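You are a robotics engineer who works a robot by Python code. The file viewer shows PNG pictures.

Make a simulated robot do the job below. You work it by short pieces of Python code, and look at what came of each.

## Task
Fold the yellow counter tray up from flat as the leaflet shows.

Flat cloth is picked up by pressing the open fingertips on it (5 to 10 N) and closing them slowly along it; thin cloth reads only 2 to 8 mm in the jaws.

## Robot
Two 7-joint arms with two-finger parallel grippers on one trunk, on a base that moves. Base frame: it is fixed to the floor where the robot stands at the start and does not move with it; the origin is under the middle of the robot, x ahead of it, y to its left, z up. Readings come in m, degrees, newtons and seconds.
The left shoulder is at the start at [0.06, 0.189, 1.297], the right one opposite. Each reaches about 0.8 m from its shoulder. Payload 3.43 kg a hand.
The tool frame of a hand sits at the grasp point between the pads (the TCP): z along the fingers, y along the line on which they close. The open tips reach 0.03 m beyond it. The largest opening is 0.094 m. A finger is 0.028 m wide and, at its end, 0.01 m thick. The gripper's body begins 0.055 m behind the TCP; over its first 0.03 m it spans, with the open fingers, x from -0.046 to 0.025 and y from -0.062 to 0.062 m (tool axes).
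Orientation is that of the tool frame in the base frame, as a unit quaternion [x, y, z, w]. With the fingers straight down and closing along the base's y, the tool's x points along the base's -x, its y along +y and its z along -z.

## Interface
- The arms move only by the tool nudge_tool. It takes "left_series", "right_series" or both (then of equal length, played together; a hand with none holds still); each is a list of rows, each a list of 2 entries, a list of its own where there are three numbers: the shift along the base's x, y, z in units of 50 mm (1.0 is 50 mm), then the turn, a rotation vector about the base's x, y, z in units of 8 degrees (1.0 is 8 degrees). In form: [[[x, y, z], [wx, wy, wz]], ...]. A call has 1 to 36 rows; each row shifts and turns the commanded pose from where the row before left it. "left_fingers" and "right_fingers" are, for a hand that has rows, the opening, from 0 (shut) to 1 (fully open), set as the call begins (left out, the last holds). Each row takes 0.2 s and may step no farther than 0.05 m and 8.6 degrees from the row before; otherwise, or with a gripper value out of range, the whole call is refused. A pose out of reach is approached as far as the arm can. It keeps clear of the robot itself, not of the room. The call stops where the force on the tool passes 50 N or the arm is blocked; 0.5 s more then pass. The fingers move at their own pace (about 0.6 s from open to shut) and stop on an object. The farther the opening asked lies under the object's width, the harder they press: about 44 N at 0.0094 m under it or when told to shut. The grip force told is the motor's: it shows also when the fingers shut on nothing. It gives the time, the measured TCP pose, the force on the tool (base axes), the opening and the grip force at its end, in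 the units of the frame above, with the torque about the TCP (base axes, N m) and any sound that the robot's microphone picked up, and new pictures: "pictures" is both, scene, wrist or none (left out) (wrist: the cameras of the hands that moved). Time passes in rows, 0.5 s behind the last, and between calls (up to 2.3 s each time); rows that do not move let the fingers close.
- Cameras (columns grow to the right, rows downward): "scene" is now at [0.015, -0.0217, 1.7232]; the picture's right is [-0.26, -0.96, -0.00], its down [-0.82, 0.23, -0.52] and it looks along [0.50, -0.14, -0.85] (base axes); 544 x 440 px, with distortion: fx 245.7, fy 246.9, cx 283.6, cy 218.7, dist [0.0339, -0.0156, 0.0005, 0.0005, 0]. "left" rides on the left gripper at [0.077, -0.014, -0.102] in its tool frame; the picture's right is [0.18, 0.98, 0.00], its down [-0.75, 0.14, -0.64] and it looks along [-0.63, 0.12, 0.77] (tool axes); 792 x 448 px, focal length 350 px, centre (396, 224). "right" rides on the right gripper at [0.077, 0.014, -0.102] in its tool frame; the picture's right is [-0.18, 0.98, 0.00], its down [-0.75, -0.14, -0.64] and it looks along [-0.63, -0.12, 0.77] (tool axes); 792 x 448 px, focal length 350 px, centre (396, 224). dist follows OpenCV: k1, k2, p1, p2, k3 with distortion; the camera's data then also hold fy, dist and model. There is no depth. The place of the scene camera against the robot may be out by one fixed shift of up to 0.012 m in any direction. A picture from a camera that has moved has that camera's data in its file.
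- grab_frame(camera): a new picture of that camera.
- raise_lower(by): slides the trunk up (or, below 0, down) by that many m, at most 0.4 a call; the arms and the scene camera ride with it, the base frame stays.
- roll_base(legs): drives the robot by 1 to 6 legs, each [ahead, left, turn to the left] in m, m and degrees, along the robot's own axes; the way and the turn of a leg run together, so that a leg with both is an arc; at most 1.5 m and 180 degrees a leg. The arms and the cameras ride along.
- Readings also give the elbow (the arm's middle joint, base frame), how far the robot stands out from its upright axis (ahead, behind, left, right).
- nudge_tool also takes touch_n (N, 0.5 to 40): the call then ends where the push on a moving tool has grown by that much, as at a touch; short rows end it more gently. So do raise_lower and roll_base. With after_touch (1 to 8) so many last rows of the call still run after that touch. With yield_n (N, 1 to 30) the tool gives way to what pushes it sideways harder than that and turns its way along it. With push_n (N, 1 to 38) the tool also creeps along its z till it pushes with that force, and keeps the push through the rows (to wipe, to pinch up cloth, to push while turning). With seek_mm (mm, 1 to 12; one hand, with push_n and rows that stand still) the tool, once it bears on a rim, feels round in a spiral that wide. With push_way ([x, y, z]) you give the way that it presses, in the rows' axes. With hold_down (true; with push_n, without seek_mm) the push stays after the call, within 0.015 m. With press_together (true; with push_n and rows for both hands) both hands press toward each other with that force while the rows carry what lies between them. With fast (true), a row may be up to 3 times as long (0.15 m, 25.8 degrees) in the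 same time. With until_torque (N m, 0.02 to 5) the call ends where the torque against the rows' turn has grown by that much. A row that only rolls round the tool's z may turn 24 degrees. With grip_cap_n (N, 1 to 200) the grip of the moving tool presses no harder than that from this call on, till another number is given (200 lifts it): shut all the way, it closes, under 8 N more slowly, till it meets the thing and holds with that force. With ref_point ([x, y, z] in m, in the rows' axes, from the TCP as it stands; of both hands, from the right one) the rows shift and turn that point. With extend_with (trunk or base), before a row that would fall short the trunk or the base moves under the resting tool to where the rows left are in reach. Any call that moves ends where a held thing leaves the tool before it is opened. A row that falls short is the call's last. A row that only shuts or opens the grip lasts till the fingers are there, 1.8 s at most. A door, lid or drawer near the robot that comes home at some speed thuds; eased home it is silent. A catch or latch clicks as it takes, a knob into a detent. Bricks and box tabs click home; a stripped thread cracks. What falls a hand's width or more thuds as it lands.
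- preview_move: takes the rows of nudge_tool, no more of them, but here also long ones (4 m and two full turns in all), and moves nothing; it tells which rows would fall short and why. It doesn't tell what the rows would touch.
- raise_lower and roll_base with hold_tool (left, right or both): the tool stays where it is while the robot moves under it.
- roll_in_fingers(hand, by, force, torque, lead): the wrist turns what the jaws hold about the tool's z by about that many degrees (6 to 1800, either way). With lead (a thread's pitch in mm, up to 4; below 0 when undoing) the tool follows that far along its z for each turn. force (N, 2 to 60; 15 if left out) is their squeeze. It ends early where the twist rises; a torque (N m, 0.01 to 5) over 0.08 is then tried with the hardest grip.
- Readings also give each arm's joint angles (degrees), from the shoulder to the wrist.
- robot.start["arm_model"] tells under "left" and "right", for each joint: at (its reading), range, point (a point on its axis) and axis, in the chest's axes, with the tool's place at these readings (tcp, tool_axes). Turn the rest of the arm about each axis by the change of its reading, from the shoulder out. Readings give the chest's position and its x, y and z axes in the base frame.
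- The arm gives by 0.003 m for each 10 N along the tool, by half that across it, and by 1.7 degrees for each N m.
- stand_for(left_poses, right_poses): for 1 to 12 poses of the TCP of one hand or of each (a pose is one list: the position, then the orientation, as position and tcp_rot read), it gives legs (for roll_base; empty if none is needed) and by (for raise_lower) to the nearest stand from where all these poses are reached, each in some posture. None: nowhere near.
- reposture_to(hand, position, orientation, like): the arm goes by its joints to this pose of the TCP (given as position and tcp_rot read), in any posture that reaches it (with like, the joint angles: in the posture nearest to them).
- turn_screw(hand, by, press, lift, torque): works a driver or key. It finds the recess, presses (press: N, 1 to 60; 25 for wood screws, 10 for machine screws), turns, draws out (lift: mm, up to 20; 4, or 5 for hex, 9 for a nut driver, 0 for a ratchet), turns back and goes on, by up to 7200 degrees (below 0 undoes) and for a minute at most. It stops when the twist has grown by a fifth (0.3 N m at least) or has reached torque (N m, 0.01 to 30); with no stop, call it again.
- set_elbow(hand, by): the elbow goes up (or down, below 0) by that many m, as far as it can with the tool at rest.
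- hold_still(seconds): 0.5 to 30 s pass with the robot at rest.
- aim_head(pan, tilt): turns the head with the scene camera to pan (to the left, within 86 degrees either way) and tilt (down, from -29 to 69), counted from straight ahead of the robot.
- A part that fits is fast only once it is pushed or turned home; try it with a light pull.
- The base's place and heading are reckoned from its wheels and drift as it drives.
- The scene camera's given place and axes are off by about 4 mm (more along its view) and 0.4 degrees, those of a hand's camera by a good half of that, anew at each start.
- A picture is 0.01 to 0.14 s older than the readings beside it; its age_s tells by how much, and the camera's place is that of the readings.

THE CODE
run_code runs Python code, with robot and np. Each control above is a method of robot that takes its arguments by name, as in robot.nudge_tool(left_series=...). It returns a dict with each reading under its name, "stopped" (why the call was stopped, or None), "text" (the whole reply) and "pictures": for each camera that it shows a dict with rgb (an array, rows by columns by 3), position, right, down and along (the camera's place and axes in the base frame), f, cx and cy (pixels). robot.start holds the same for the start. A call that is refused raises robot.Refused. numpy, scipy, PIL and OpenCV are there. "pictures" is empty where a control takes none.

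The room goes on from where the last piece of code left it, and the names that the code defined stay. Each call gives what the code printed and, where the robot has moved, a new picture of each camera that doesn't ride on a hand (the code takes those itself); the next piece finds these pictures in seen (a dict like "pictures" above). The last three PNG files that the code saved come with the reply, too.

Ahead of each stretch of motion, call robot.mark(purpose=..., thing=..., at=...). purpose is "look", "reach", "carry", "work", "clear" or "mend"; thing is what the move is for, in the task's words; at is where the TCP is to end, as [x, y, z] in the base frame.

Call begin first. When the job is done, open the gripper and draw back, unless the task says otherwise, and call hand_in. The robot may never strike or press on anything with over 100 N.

Request:
begin()

```text
The code runs in /workdir/runs/start0.
time: 0.0
left_position: [0.4135, -0.011, 1.0307]
left_tcp_rot: [0.0, 1.0, 0.001, -0.002]
left_force: [0.4, 0.0, 0.6]
left_torque: [-0.02, -0.03, -0.01]
left_gripper_width: 0.094
left_gripper_force: 0.0
left_joint angles: [-29.4, 39.5, 21.5, 93.5, 0.0, 25.5, 29.4]
left_elbow: [0.2824, 0.0639, 1.4679]
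right_position: [0.2878, -0.298, 1.0635]
right_tcp_rot: [0.001, 1.0, 0.001, -0.001]
right_force: [0.9, 0.1, 0.2]
right_torque: [-0.02, -0.02, -0.01]
right_gripper_width: 0.0939
right_gripper_force: 0.0
right_joint angles: [25.6, 16.1, 30.2, 126.6, 0.0, 7.0, -25.6]
right_elbow: [0.2252, -0.263, 1.5357]
trunk travel left (down, up): [-0.869, 0.121]
robot x, y, heading: [0.0007, 0.0029, -0.2]
stands out: [0.468, 0.23, 0.277, 0.36]
chest position: [0.002, -0.0006, 1.298]
chest axes: [[1.0, 0.0, -0.0014], [0.0, 1.0, 0.001], [0.0014, -0.001, 1.0]]
head pan, tilt: [-15.3, 58.5]
at 0 s; pictures: scene
```

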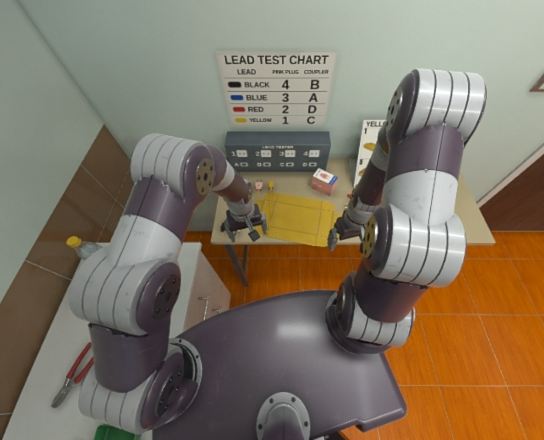

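```python
from PIL import Image
import cv2
print(robot.start.keys())
print(robot.start["arm_model"])
P={}
for c in ["scene","left","right"]:
    r=robot.grab_frame(camera=c)
    p=r["pictures"][c]; P[c]=p
    print(c,{k:v for k,v in p.items() if k!='rgb'})
    im=Image.fromarray(p['rgb'])
    if c=='scene': im=im.resize((1632,1320),Image.LANCZOS)
    else: im=im.resize((1584,896),Image.LANCZOS)
    im.save(c+'.png')
```

```text
dict_keys(['stopped', 'text', 'time', 'left_position', 'left_tcp_rot', 'left_force', 'left_torque', 'left_gripper_width', 'left_gripper_force', 'left_joint angles', 'left_elbow', 'right_position', 'right_tcp_rot', 'right_force', 'right_torque', 'right_gripper_width', 'right_gripper_force', 'right_joint angles', 'right_elbow', 'trunk travel left (down, up)', 'robot x, y, heading', 'stands out', 'chest position', 'chest axes', 'head pan, tilt', 'pictures', 'arm_model'])
{'left': {'at': [-29.4, 39.45, 21.49, 93.55, -0.03, 25.49, 29.42], 'range': [[-129.0, 129.0], [-18.0, 155.0], [-26.0, 95.0], [2.0, 147.0], [-164.0, 164.0], [-115.0, 55.0], [-172.0, 172.0]], 'point': [[0.0583, 0.19, -0.0997], [0.0581, 0.1901, 0.0003], [0.1459, 0.1407, 0.1231], [0.2814, 0.0644, 0.1701], [0.3412, 0.0307, 0.1071], [0.4105, -0.0084, -0.0588], [0.4106, -0.0085, -0.1288]], 'axis': [[-0.0014, 0.001, 1.0], [0.4909, 0.8712, -0.0002], [0.4909, 0.8712, -0.0002], [0.4909, 0.8712, -0.0002], [-0.3765, 0.2123, 0.9018], [0.4913, 0.871, 0.0], [-0.0018, 0.001, 1.0]], 'slides': [False, False, False, False, False, False, False], 'tcp': [0.4108, -0.0086, -0.2638], 'tool_axes': [[-1.0, 0.0, -0.0018], [0.0, 1.0, -0.001], [0.0018, -0.001, -1.0]]}, 'right': {'at': [25.59, 16.13, 30.18, 126.65, 0.04, 7.02, -25.63], 'range': [[-129.0, 129.0], [-18.0, 155.0], [-26.0, 95.0], [2.0, 147.0], [-164.0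, 164.0], [-115.0, 55.0], [-172.0, 172.0]], 'point': [[0.0583, -0.1876, -0.0993], [0.0581, -0.1875, 0.0007], [0.0977, -0.2064, 0.1533], [0.2227, -0.2663, 0.2381], [0.2635, -0.2858, 0.1565], [0.2841, -0.2957, -0.026], [0.2842, -0.2958, -0.096]], 'axis': [[0.0014, -0.001, -1.0], [0.4319, 0.9019, -0.0003], [0.4319, 0.9019, -0.0003], [0.4319, 0.9019, -0.0003], [0.112, -0.054, -0.9922], [0.4326, 0.9016, -0.0002], [0.0018, -0.0011, -1.0]], 'slides': [False, False, False, False, False, False, False], 'tcp': [0.2844, -0.2959, -0.231], 'tool_axes': [[-1.0, -0.0001, -0.0018], [-0.0001, 1.0, -0.0011], [0.0018, -0.0011, -1.0]]}}
scene {'position': array([ 0.015 , -0.0217,  1.7232]), 'right': array([-2.643e-01, -9.644e-01, -6.000e-04]), 'down': array([-0.8233,  0.226 , -0.5207]), 'along': array([ 0.5023, -0.1372, -0.8537]), 'f': 245.7, 'cx': 283.6, 'cy': 218.7, 'fy': 246.9, 'dist': array([ 0.0339, -0.0156,  0.0005,  0.0005,  0.    ]), 'model': 'radial', 'age_s': 0.132}
left {'position': array([ 0.3357, -0.0253,  1.1326]), 'right': array([-1.842e-01,  9.829e-01,  9.000e-04]), 'down': array([0.7542, 0.1407, 0.6414]), 'along': array([ 0.6303,  0.1189, -0.7672]), 'f': 349.6, 'cx': 396.0, 'cy': 224.0, 'age_s': 0.126}
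right {'position': array([ 0.2102, -0.2844,  1.1657]), 'right': array([ 1.834e-01,  9.830e-01, -3.000e-04]), 'down': array([ 0.7543, -0.1405,  0.6414]), 'along': array([ 0.6305, -0.1178, -0.7672]), 'f': 349.6, 'cx': 396.0, 'cy': 224.0, 'age_s': 0.12}
at 0 s; pictures: scene.png, left.png, right.png
```

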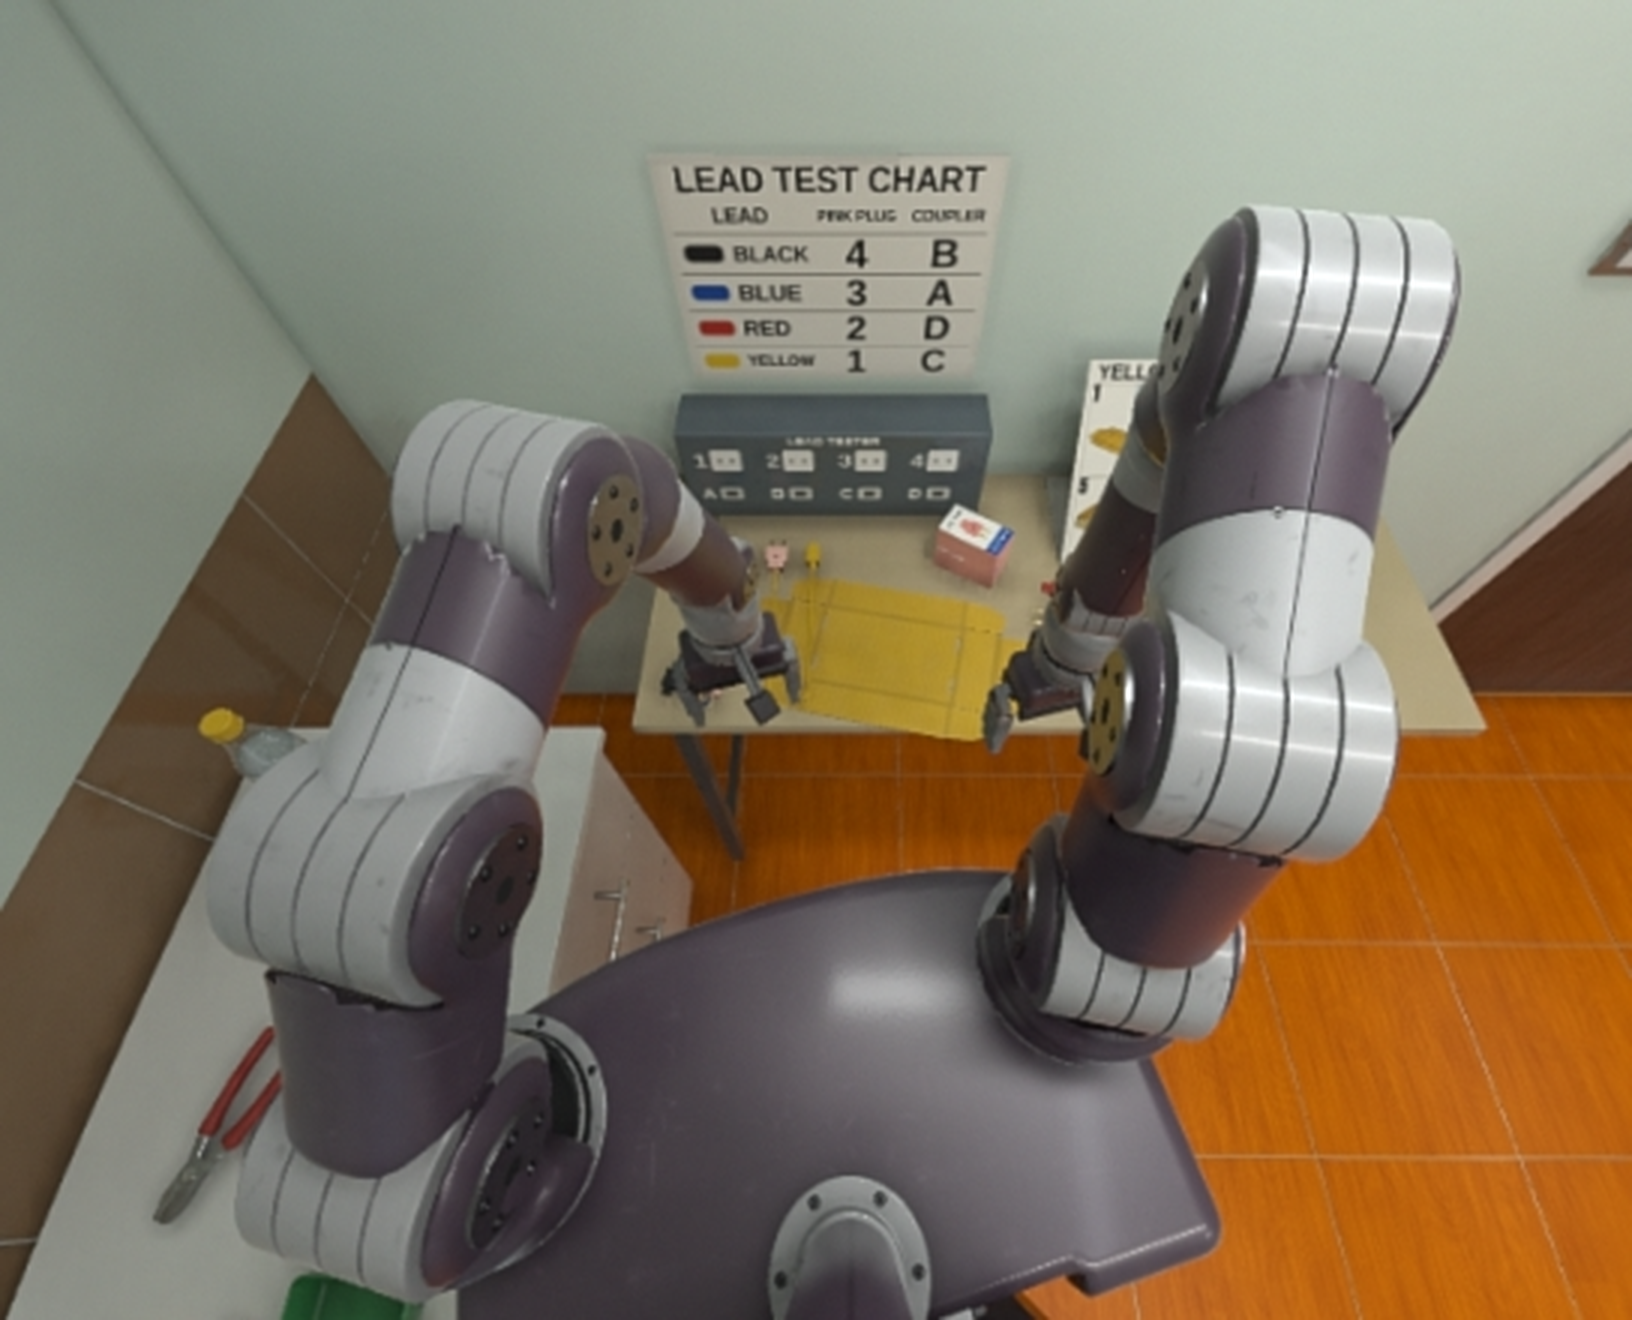

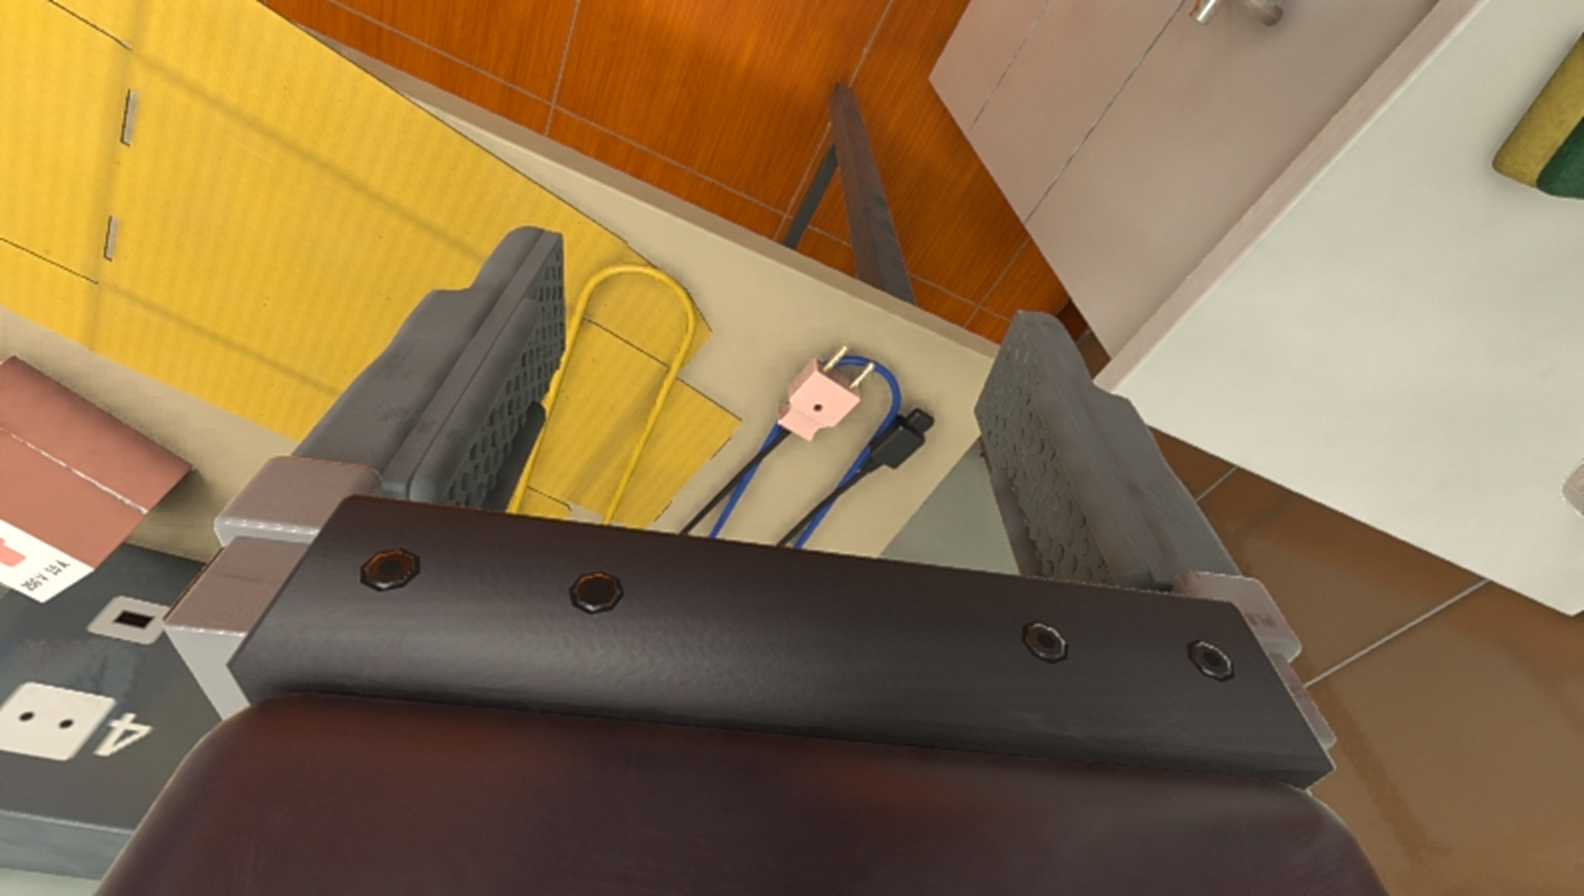

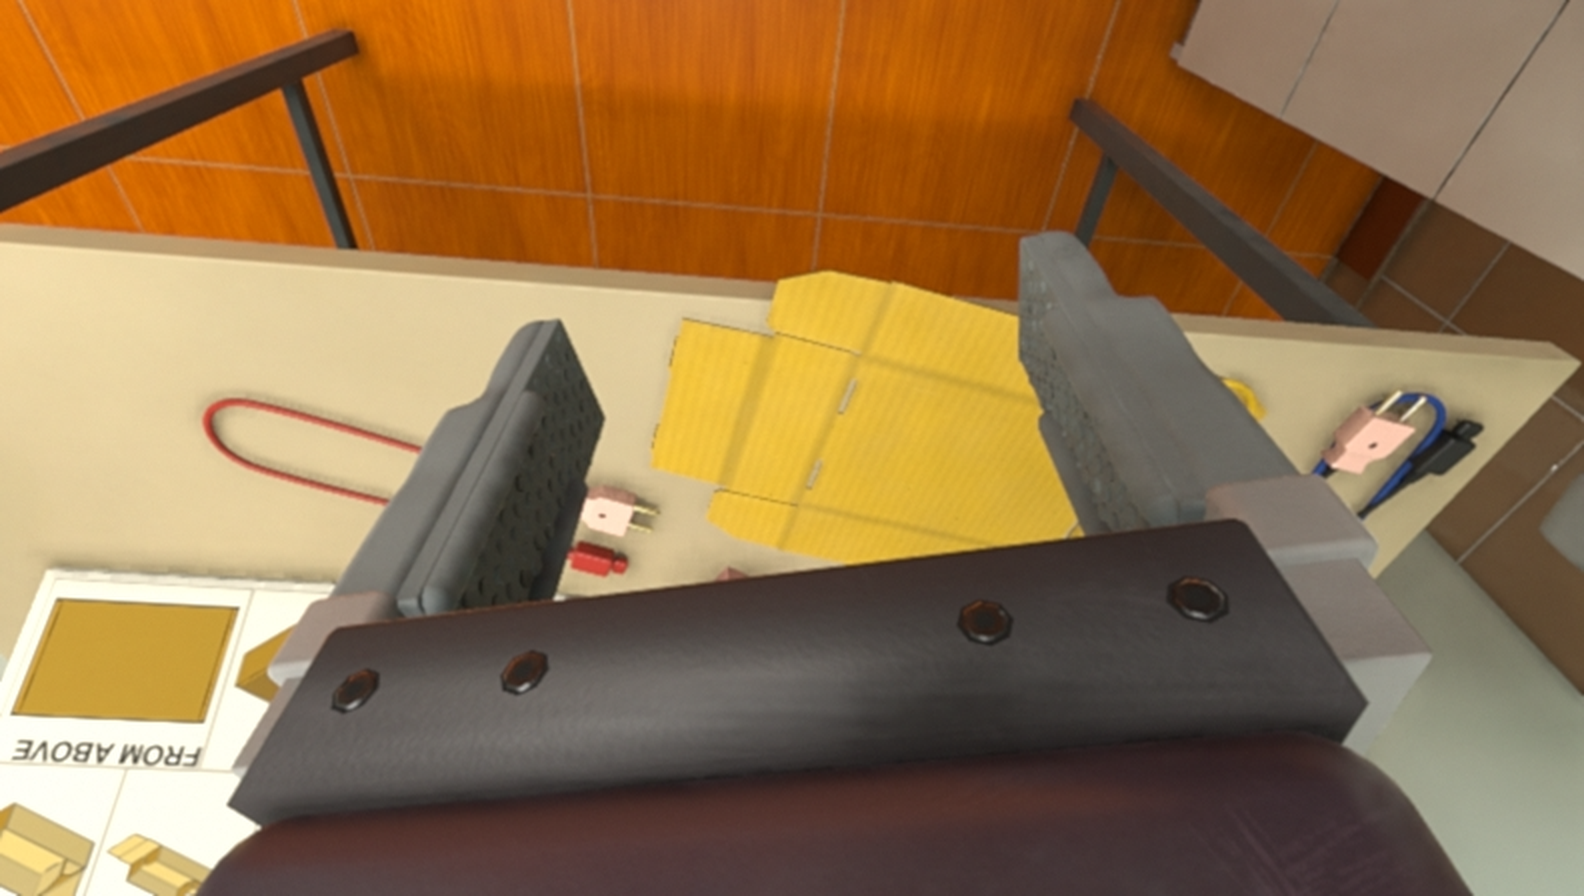

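```python
from scipy.spatial.transform import Rotation as Rot, Slerp
np.set_printoptions(precision=4,suppress=True,linewidth=160)
def ray(p,u,v):
    fy=p.get('fy',p['f'])
    if 'dist' in p:
        K=np.array([[p['f'],0,p['cx']],[0,fy,p['cy']],[0,0,1.]])
        x,y=cv2.undistortPoints(np.array([[[u,v]]],float),K,np.array(p['dist'],float))[0,0]
    else:
        x=(u-p['cx'])/p['f']; y=(v-p['cy'])/fy
    d=p['along']+x*p['right']+y*p['down']
    return np.array(p['position']),d/np.linalg.norm(d)
def proj(p,X):
    X=np.asarray(X,float); d=X-p['position']
    z=d@p['along']; x=d@p['right']/z; y=d@p['down']/z
    if 'dist' in p:
        k1,k2,p1,p2,k3=p['dist']; r2=x*x+y*y; s=1+k1*r2+k2*r2*r2+k3*r2**3
        x,y=x*s+2*p1*x*y+p2*(r2+2*x*x), y*s+p1*(r2+2*y*y)+2*p2*x*y
    u=p['cx']+p['f']*x; v=p['cy']+p.get('fy',p['f'])*y
    u=np.where(z>0,u,-1e4); v=np.where(z>0,v,-1e4)
    return np.stack([u,v],-1)
def onz(p,u,v,z):
    o,d=ray(p,u,v); return o+d*(z-o[2])/d[2]
def tri(*obs):
    A=np.zeros((3,3));b=np.zeros(3);R=[]
    for p,u,v in obs:
        o,d=ray(p,u,v);M=np.eye(3)-np.outer(d,d);A+=M;b+=M@o;R.append((o,M))
    X=np.linalg.solve(A,b); return X,[round(float(np.linalg.norm(M@(X-o))),4) for o,M in R]
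print(tri((P['left'],129/2,116/2),(P['right'],848/2,396/2)))
print(tri((P['left'],111/2,238/2),(P['right'],814/2,475/2)))
print(tri((P['left'],817/2,407/2),(P['right'],1372/2,446/2)))
print(tri((P['left'],131/2,49/2),(P['right'],859/2,354/2)))
print(tri((P['left'],98/2,283/2),(P['right'],797/2,505/2)))
def ortho(p,z,xr,yr,res=0.0005):
    xs=np.arange(xr[1],xr[0],-res); ys=np.arange(yr[1],yr[0],-res)
    X,Y=np.meshgrid(xs,ys,indexing='ij')
    uv=proj(p,np.stack([X,Y,np.full_like(X,z)],-1)).astype(np.float32)-0.5
    im=cv2.remap(p['rgb'],uv[...,0],uv[...,1],cv2.INTER_CUBIC)
    im=np.ascontiguousarray(im)
    for x in np.arange(np.ceil(xr[0]/.05)*.05,xr[1],.05):
        r=int((xr[1]-x)/res); cv2.line(im,(0,r),(15,r),(0,0,255),1); cv2.putText(im,'%.2f'%x,(16,r+4),0,0.45,(0,0,255),1)
        for y in np.arange(np.ceil(yr[0]/.05)*.05,yr[1],.05):
            c=int((yr[1]-y)/res); cv2.drawMarker(im,(c,r),(0,0,255),cv2.MARKER_CROSS,6,1)
    for y in np.arange(np.ceil(yr[0]/.05)*.05,yr[1],.05):
        c=int((yr[1]-y)/res); cv2.putText(im,'%.2f'%y,(c-18,14),0,0.45,(0,0,255),1)
    return im
Image.fromarray(P['scene']['rgb'][110:270,200:420]).resize((1540,1120),Image.BICUBIC).save('a.png')
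```

```text
(array([ 0.4738, -0.2972,  0.8011]), [0.0, 0.0])
(array([ 0.5374, -0.3298,  0.8005]), [0.0001, 0.0001])
(array([0.5632, 0.0317, 0.8172]), [0.0004, 0.0004])
(array([ 0.4452, -0.2865,  0.7996]), [0.0004, 0.0004])
(array([ 0.5652, -0.347 ,  0.8   ]), [0.0002, 0.0002])
at 0 s; pictures: a.png
```

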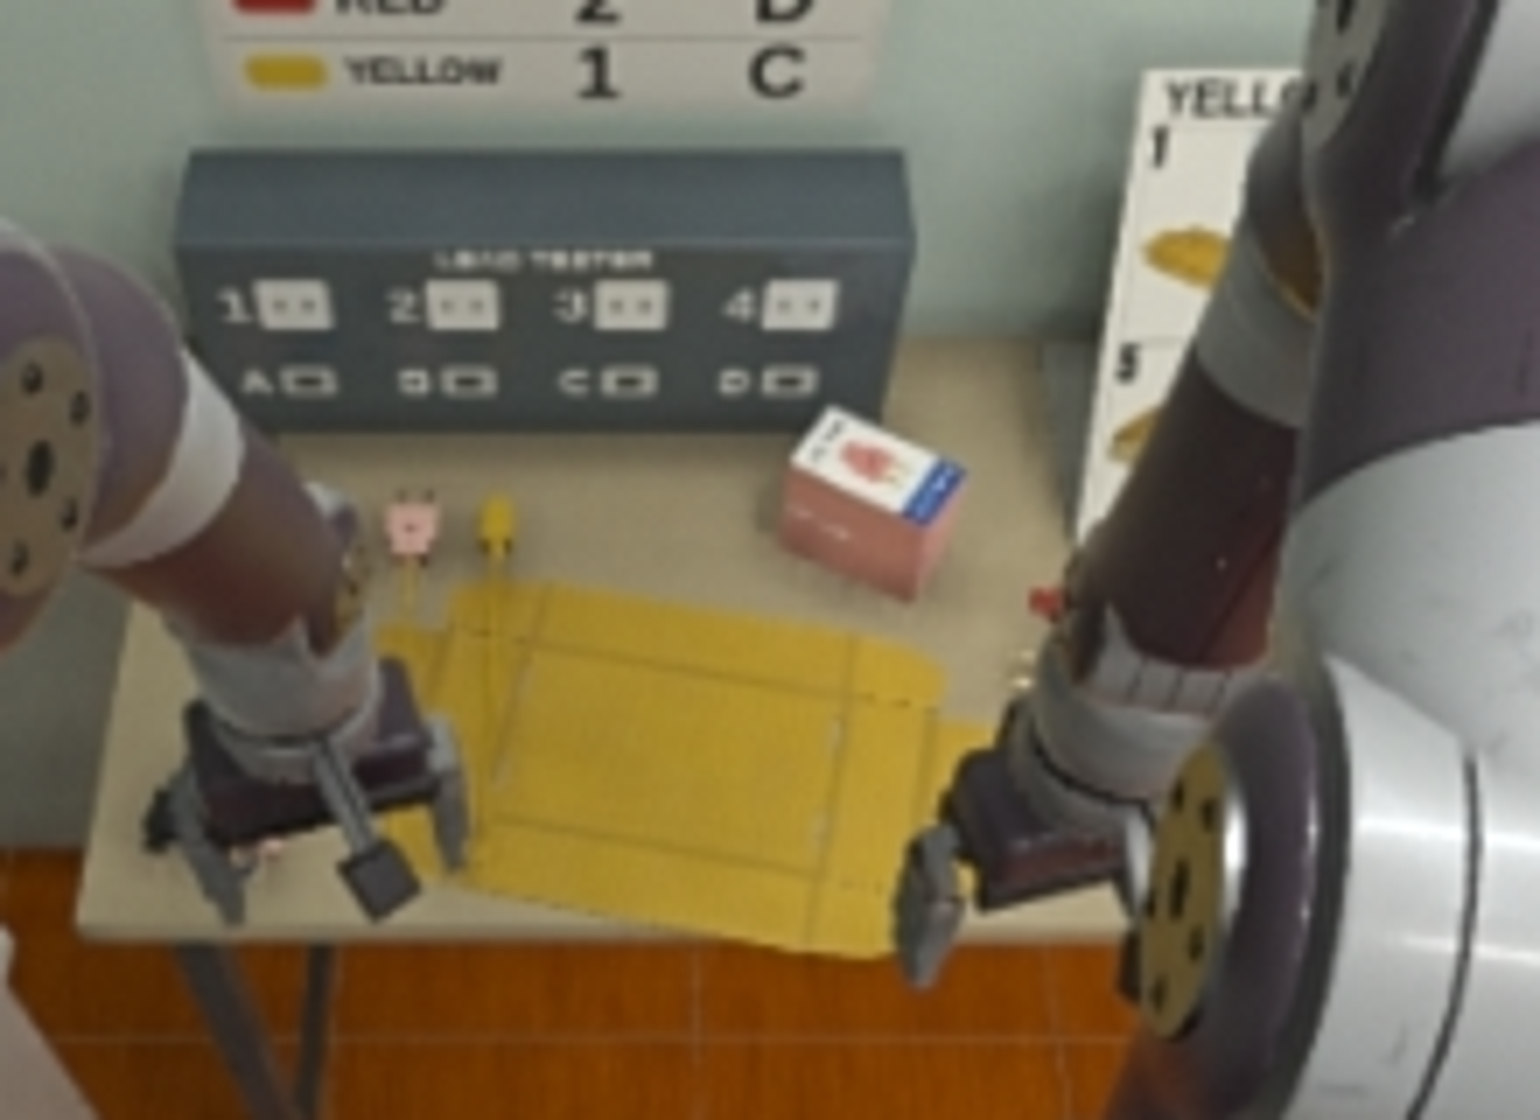

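```python
for c in P:
    Image.fromarray(ortho(P[c],0.801,(0.25,0.85),(-0.65,0.2),0.0006)).save(c+'.png')
```

```text
at 0 s; pictures: scene.png, left.png, right.png
```

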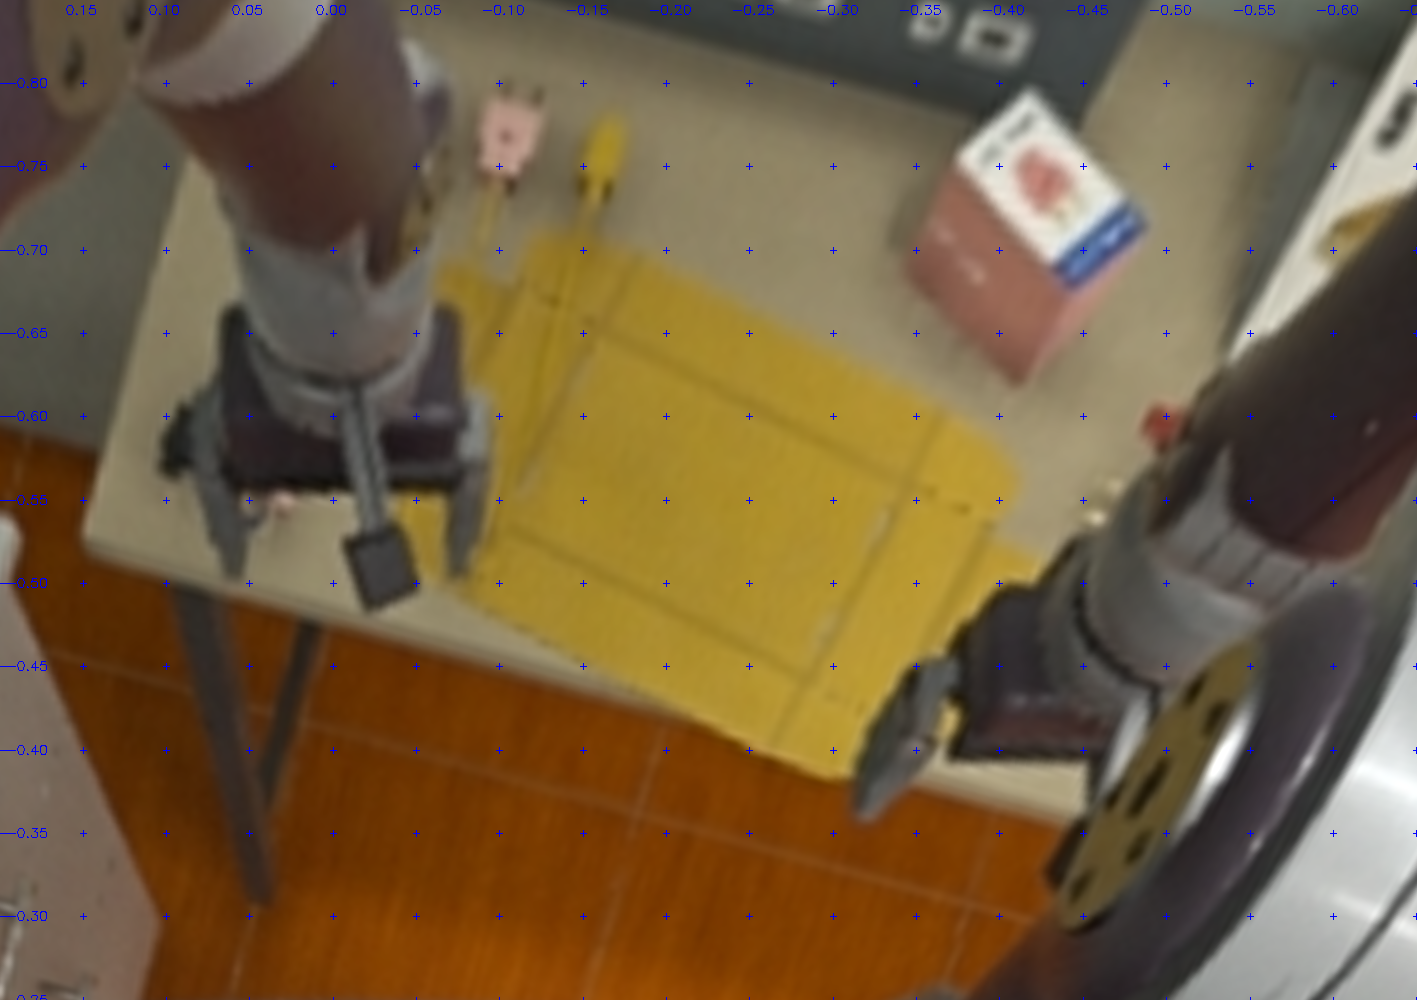

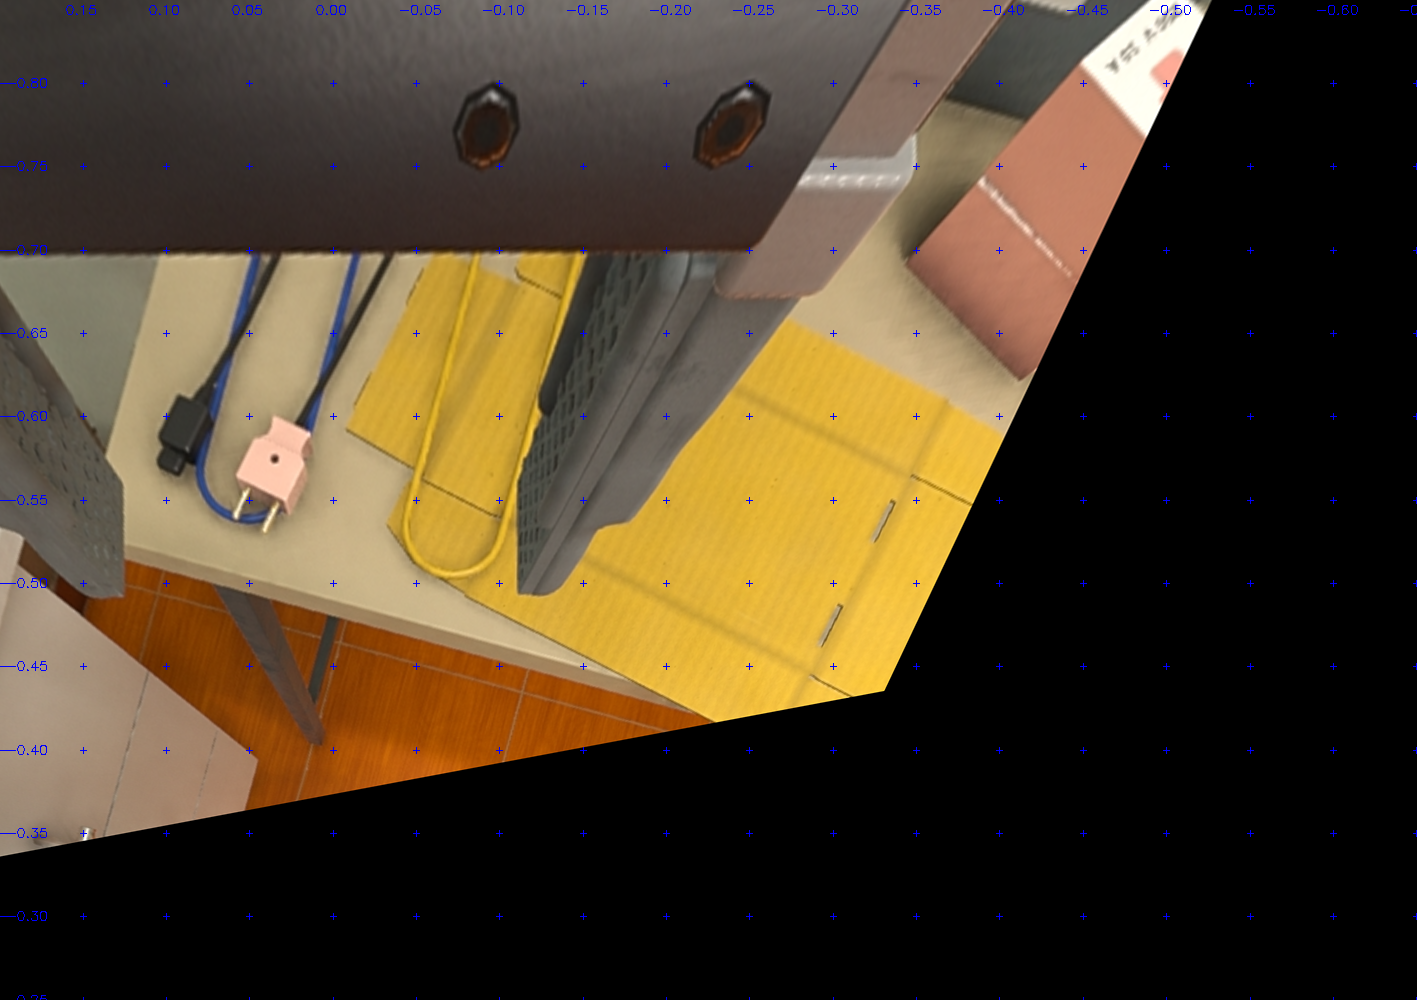

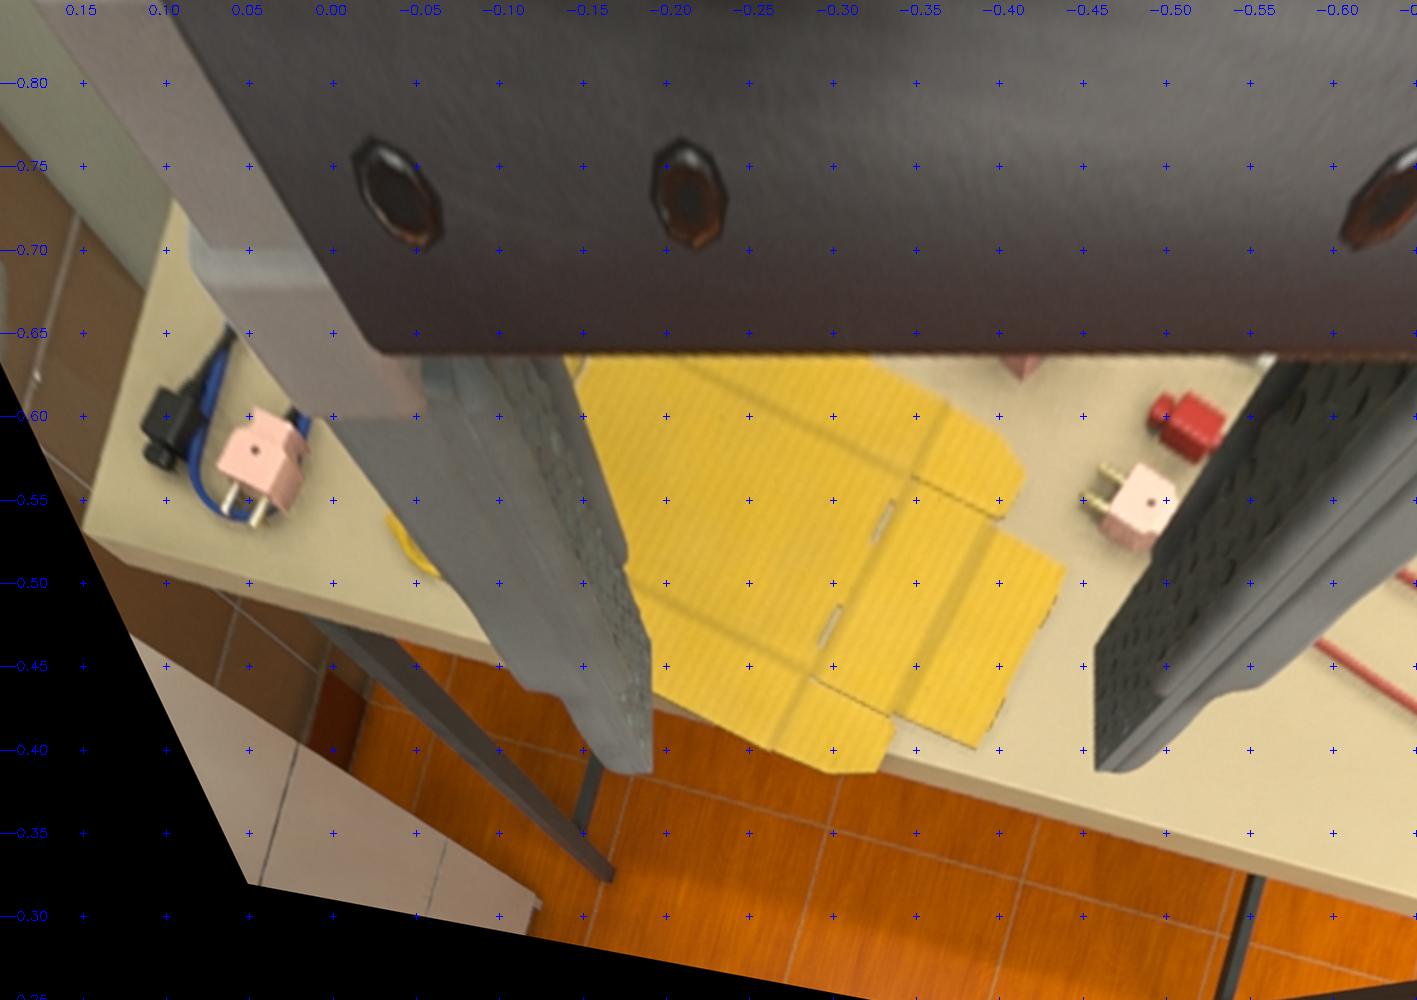

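```python
def grab(c,n=1):
    ps=[robot.grab_frame(camera=c)["pictures"][c] for _ in range(n)]
    p=dict(ps[-1]); p['rgb']=np.mean([q['rgb'].astype(float) for q in ps],0).round().astype(np.uint8); return p
class Fr:
    # local coords (b: away, a: left, z)
    def __init__(s,o,h): s.o=np.array(o,float); s.h=h; s.R=Rot.from_euler('z',h,degrees=True); s.M=s.R.as_matrix()
    def w(s,p): return np.asarray(p,float)@s.M.T+s.o
    def l(s,p): return (np.asarray(p,float)-s.o)@s.M
def orthoF(p,F,z,xr,yr,res=0.0003,step=0.02,gain=1):
    xs=np.arange(xr[1],xr[0],-res); ys=np.arange(yr[1],yr[0],-res)
    X,Y=np.meshgrid(xs,ys,indexing='ij')
    uv=proj(p,F.w(np.stack([X,Y,np.full_like(X,z)],-1))).astype(np.float32)-0.5
    im=np.ascontiguousarray(cv2.remap(p['rgb'],uv[...,0],uv[...,1],cv2.INTER_CUBIC))
    for x in np.arange(np.ceil(xr[0]/step)*step,xr[1],step):
        r=int(round((xr[1]-x)/res)); cv2.putText(im,'%d'%round(x*1000),(2,r+4),0,0.4,(0,0,255),1)
        for y in np.arange(np.ceil(yr[0]/step)*step,yr[1],step):
            c=int(round((yr[1]-y)/res)); cv2.drawMarker(im,(c,r),(0,0,255),cv2.MARKER_CROSS,4,1)
    for y in np.arange(np.ceil(yr[0]/step)*step,yr[1],step):
        c=int(round((yr[1]-y)/res)); cv2.putText(im,'%d'%round(y*1000),(c-14,12),0,0.4,(0,0,255),1)
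    return im
T0=Fr([0.550,-0.2225,0.8005],-26.7)
for c in ['left','right']:
    Image.fromarray(orthoF(P[c],T0,0,(-0.14,0.14),(-0.24,0.24))).save(c+'.png')
print('cab corner',tri((P['left'],1093/2,382/2),(P['scene'],603/3,729/3)))
print('cab foot',onz(P['left'],930/2,77/2,0),onz(P['right'],1176/2,62/2,0))
A=onz(P['right'],1580/2,362/2,0.799);B=onz(P['right'],0,240/2,0.799);print(A,B,np.degrees(np.arctan2(*(A-B)[[0,1]])))
print('leaflet corner',onz(P['right'],48/2,570/2,0.80))
Image.fromarray(P['left']['rgb'][100:290,230:490]).resize((1560,1140),Image.BICUBIC).save('a.png')
```

```text
cab corner (array([0.5354, 0.1917, 0.7944]), [0.003, 0.003])
cab foot [0.5339 0.2184 0.    ] [0.5374 0.2349 0.    ]
[0.5327 0.152  0.799 ] [ 0.2862 -0.7399  0.799 ] 15.452939741237396
leaflet corner [ 0.5268 -0.9479  0.8   ]
at 0 s; pictures: left.png, right.png, a.png
```

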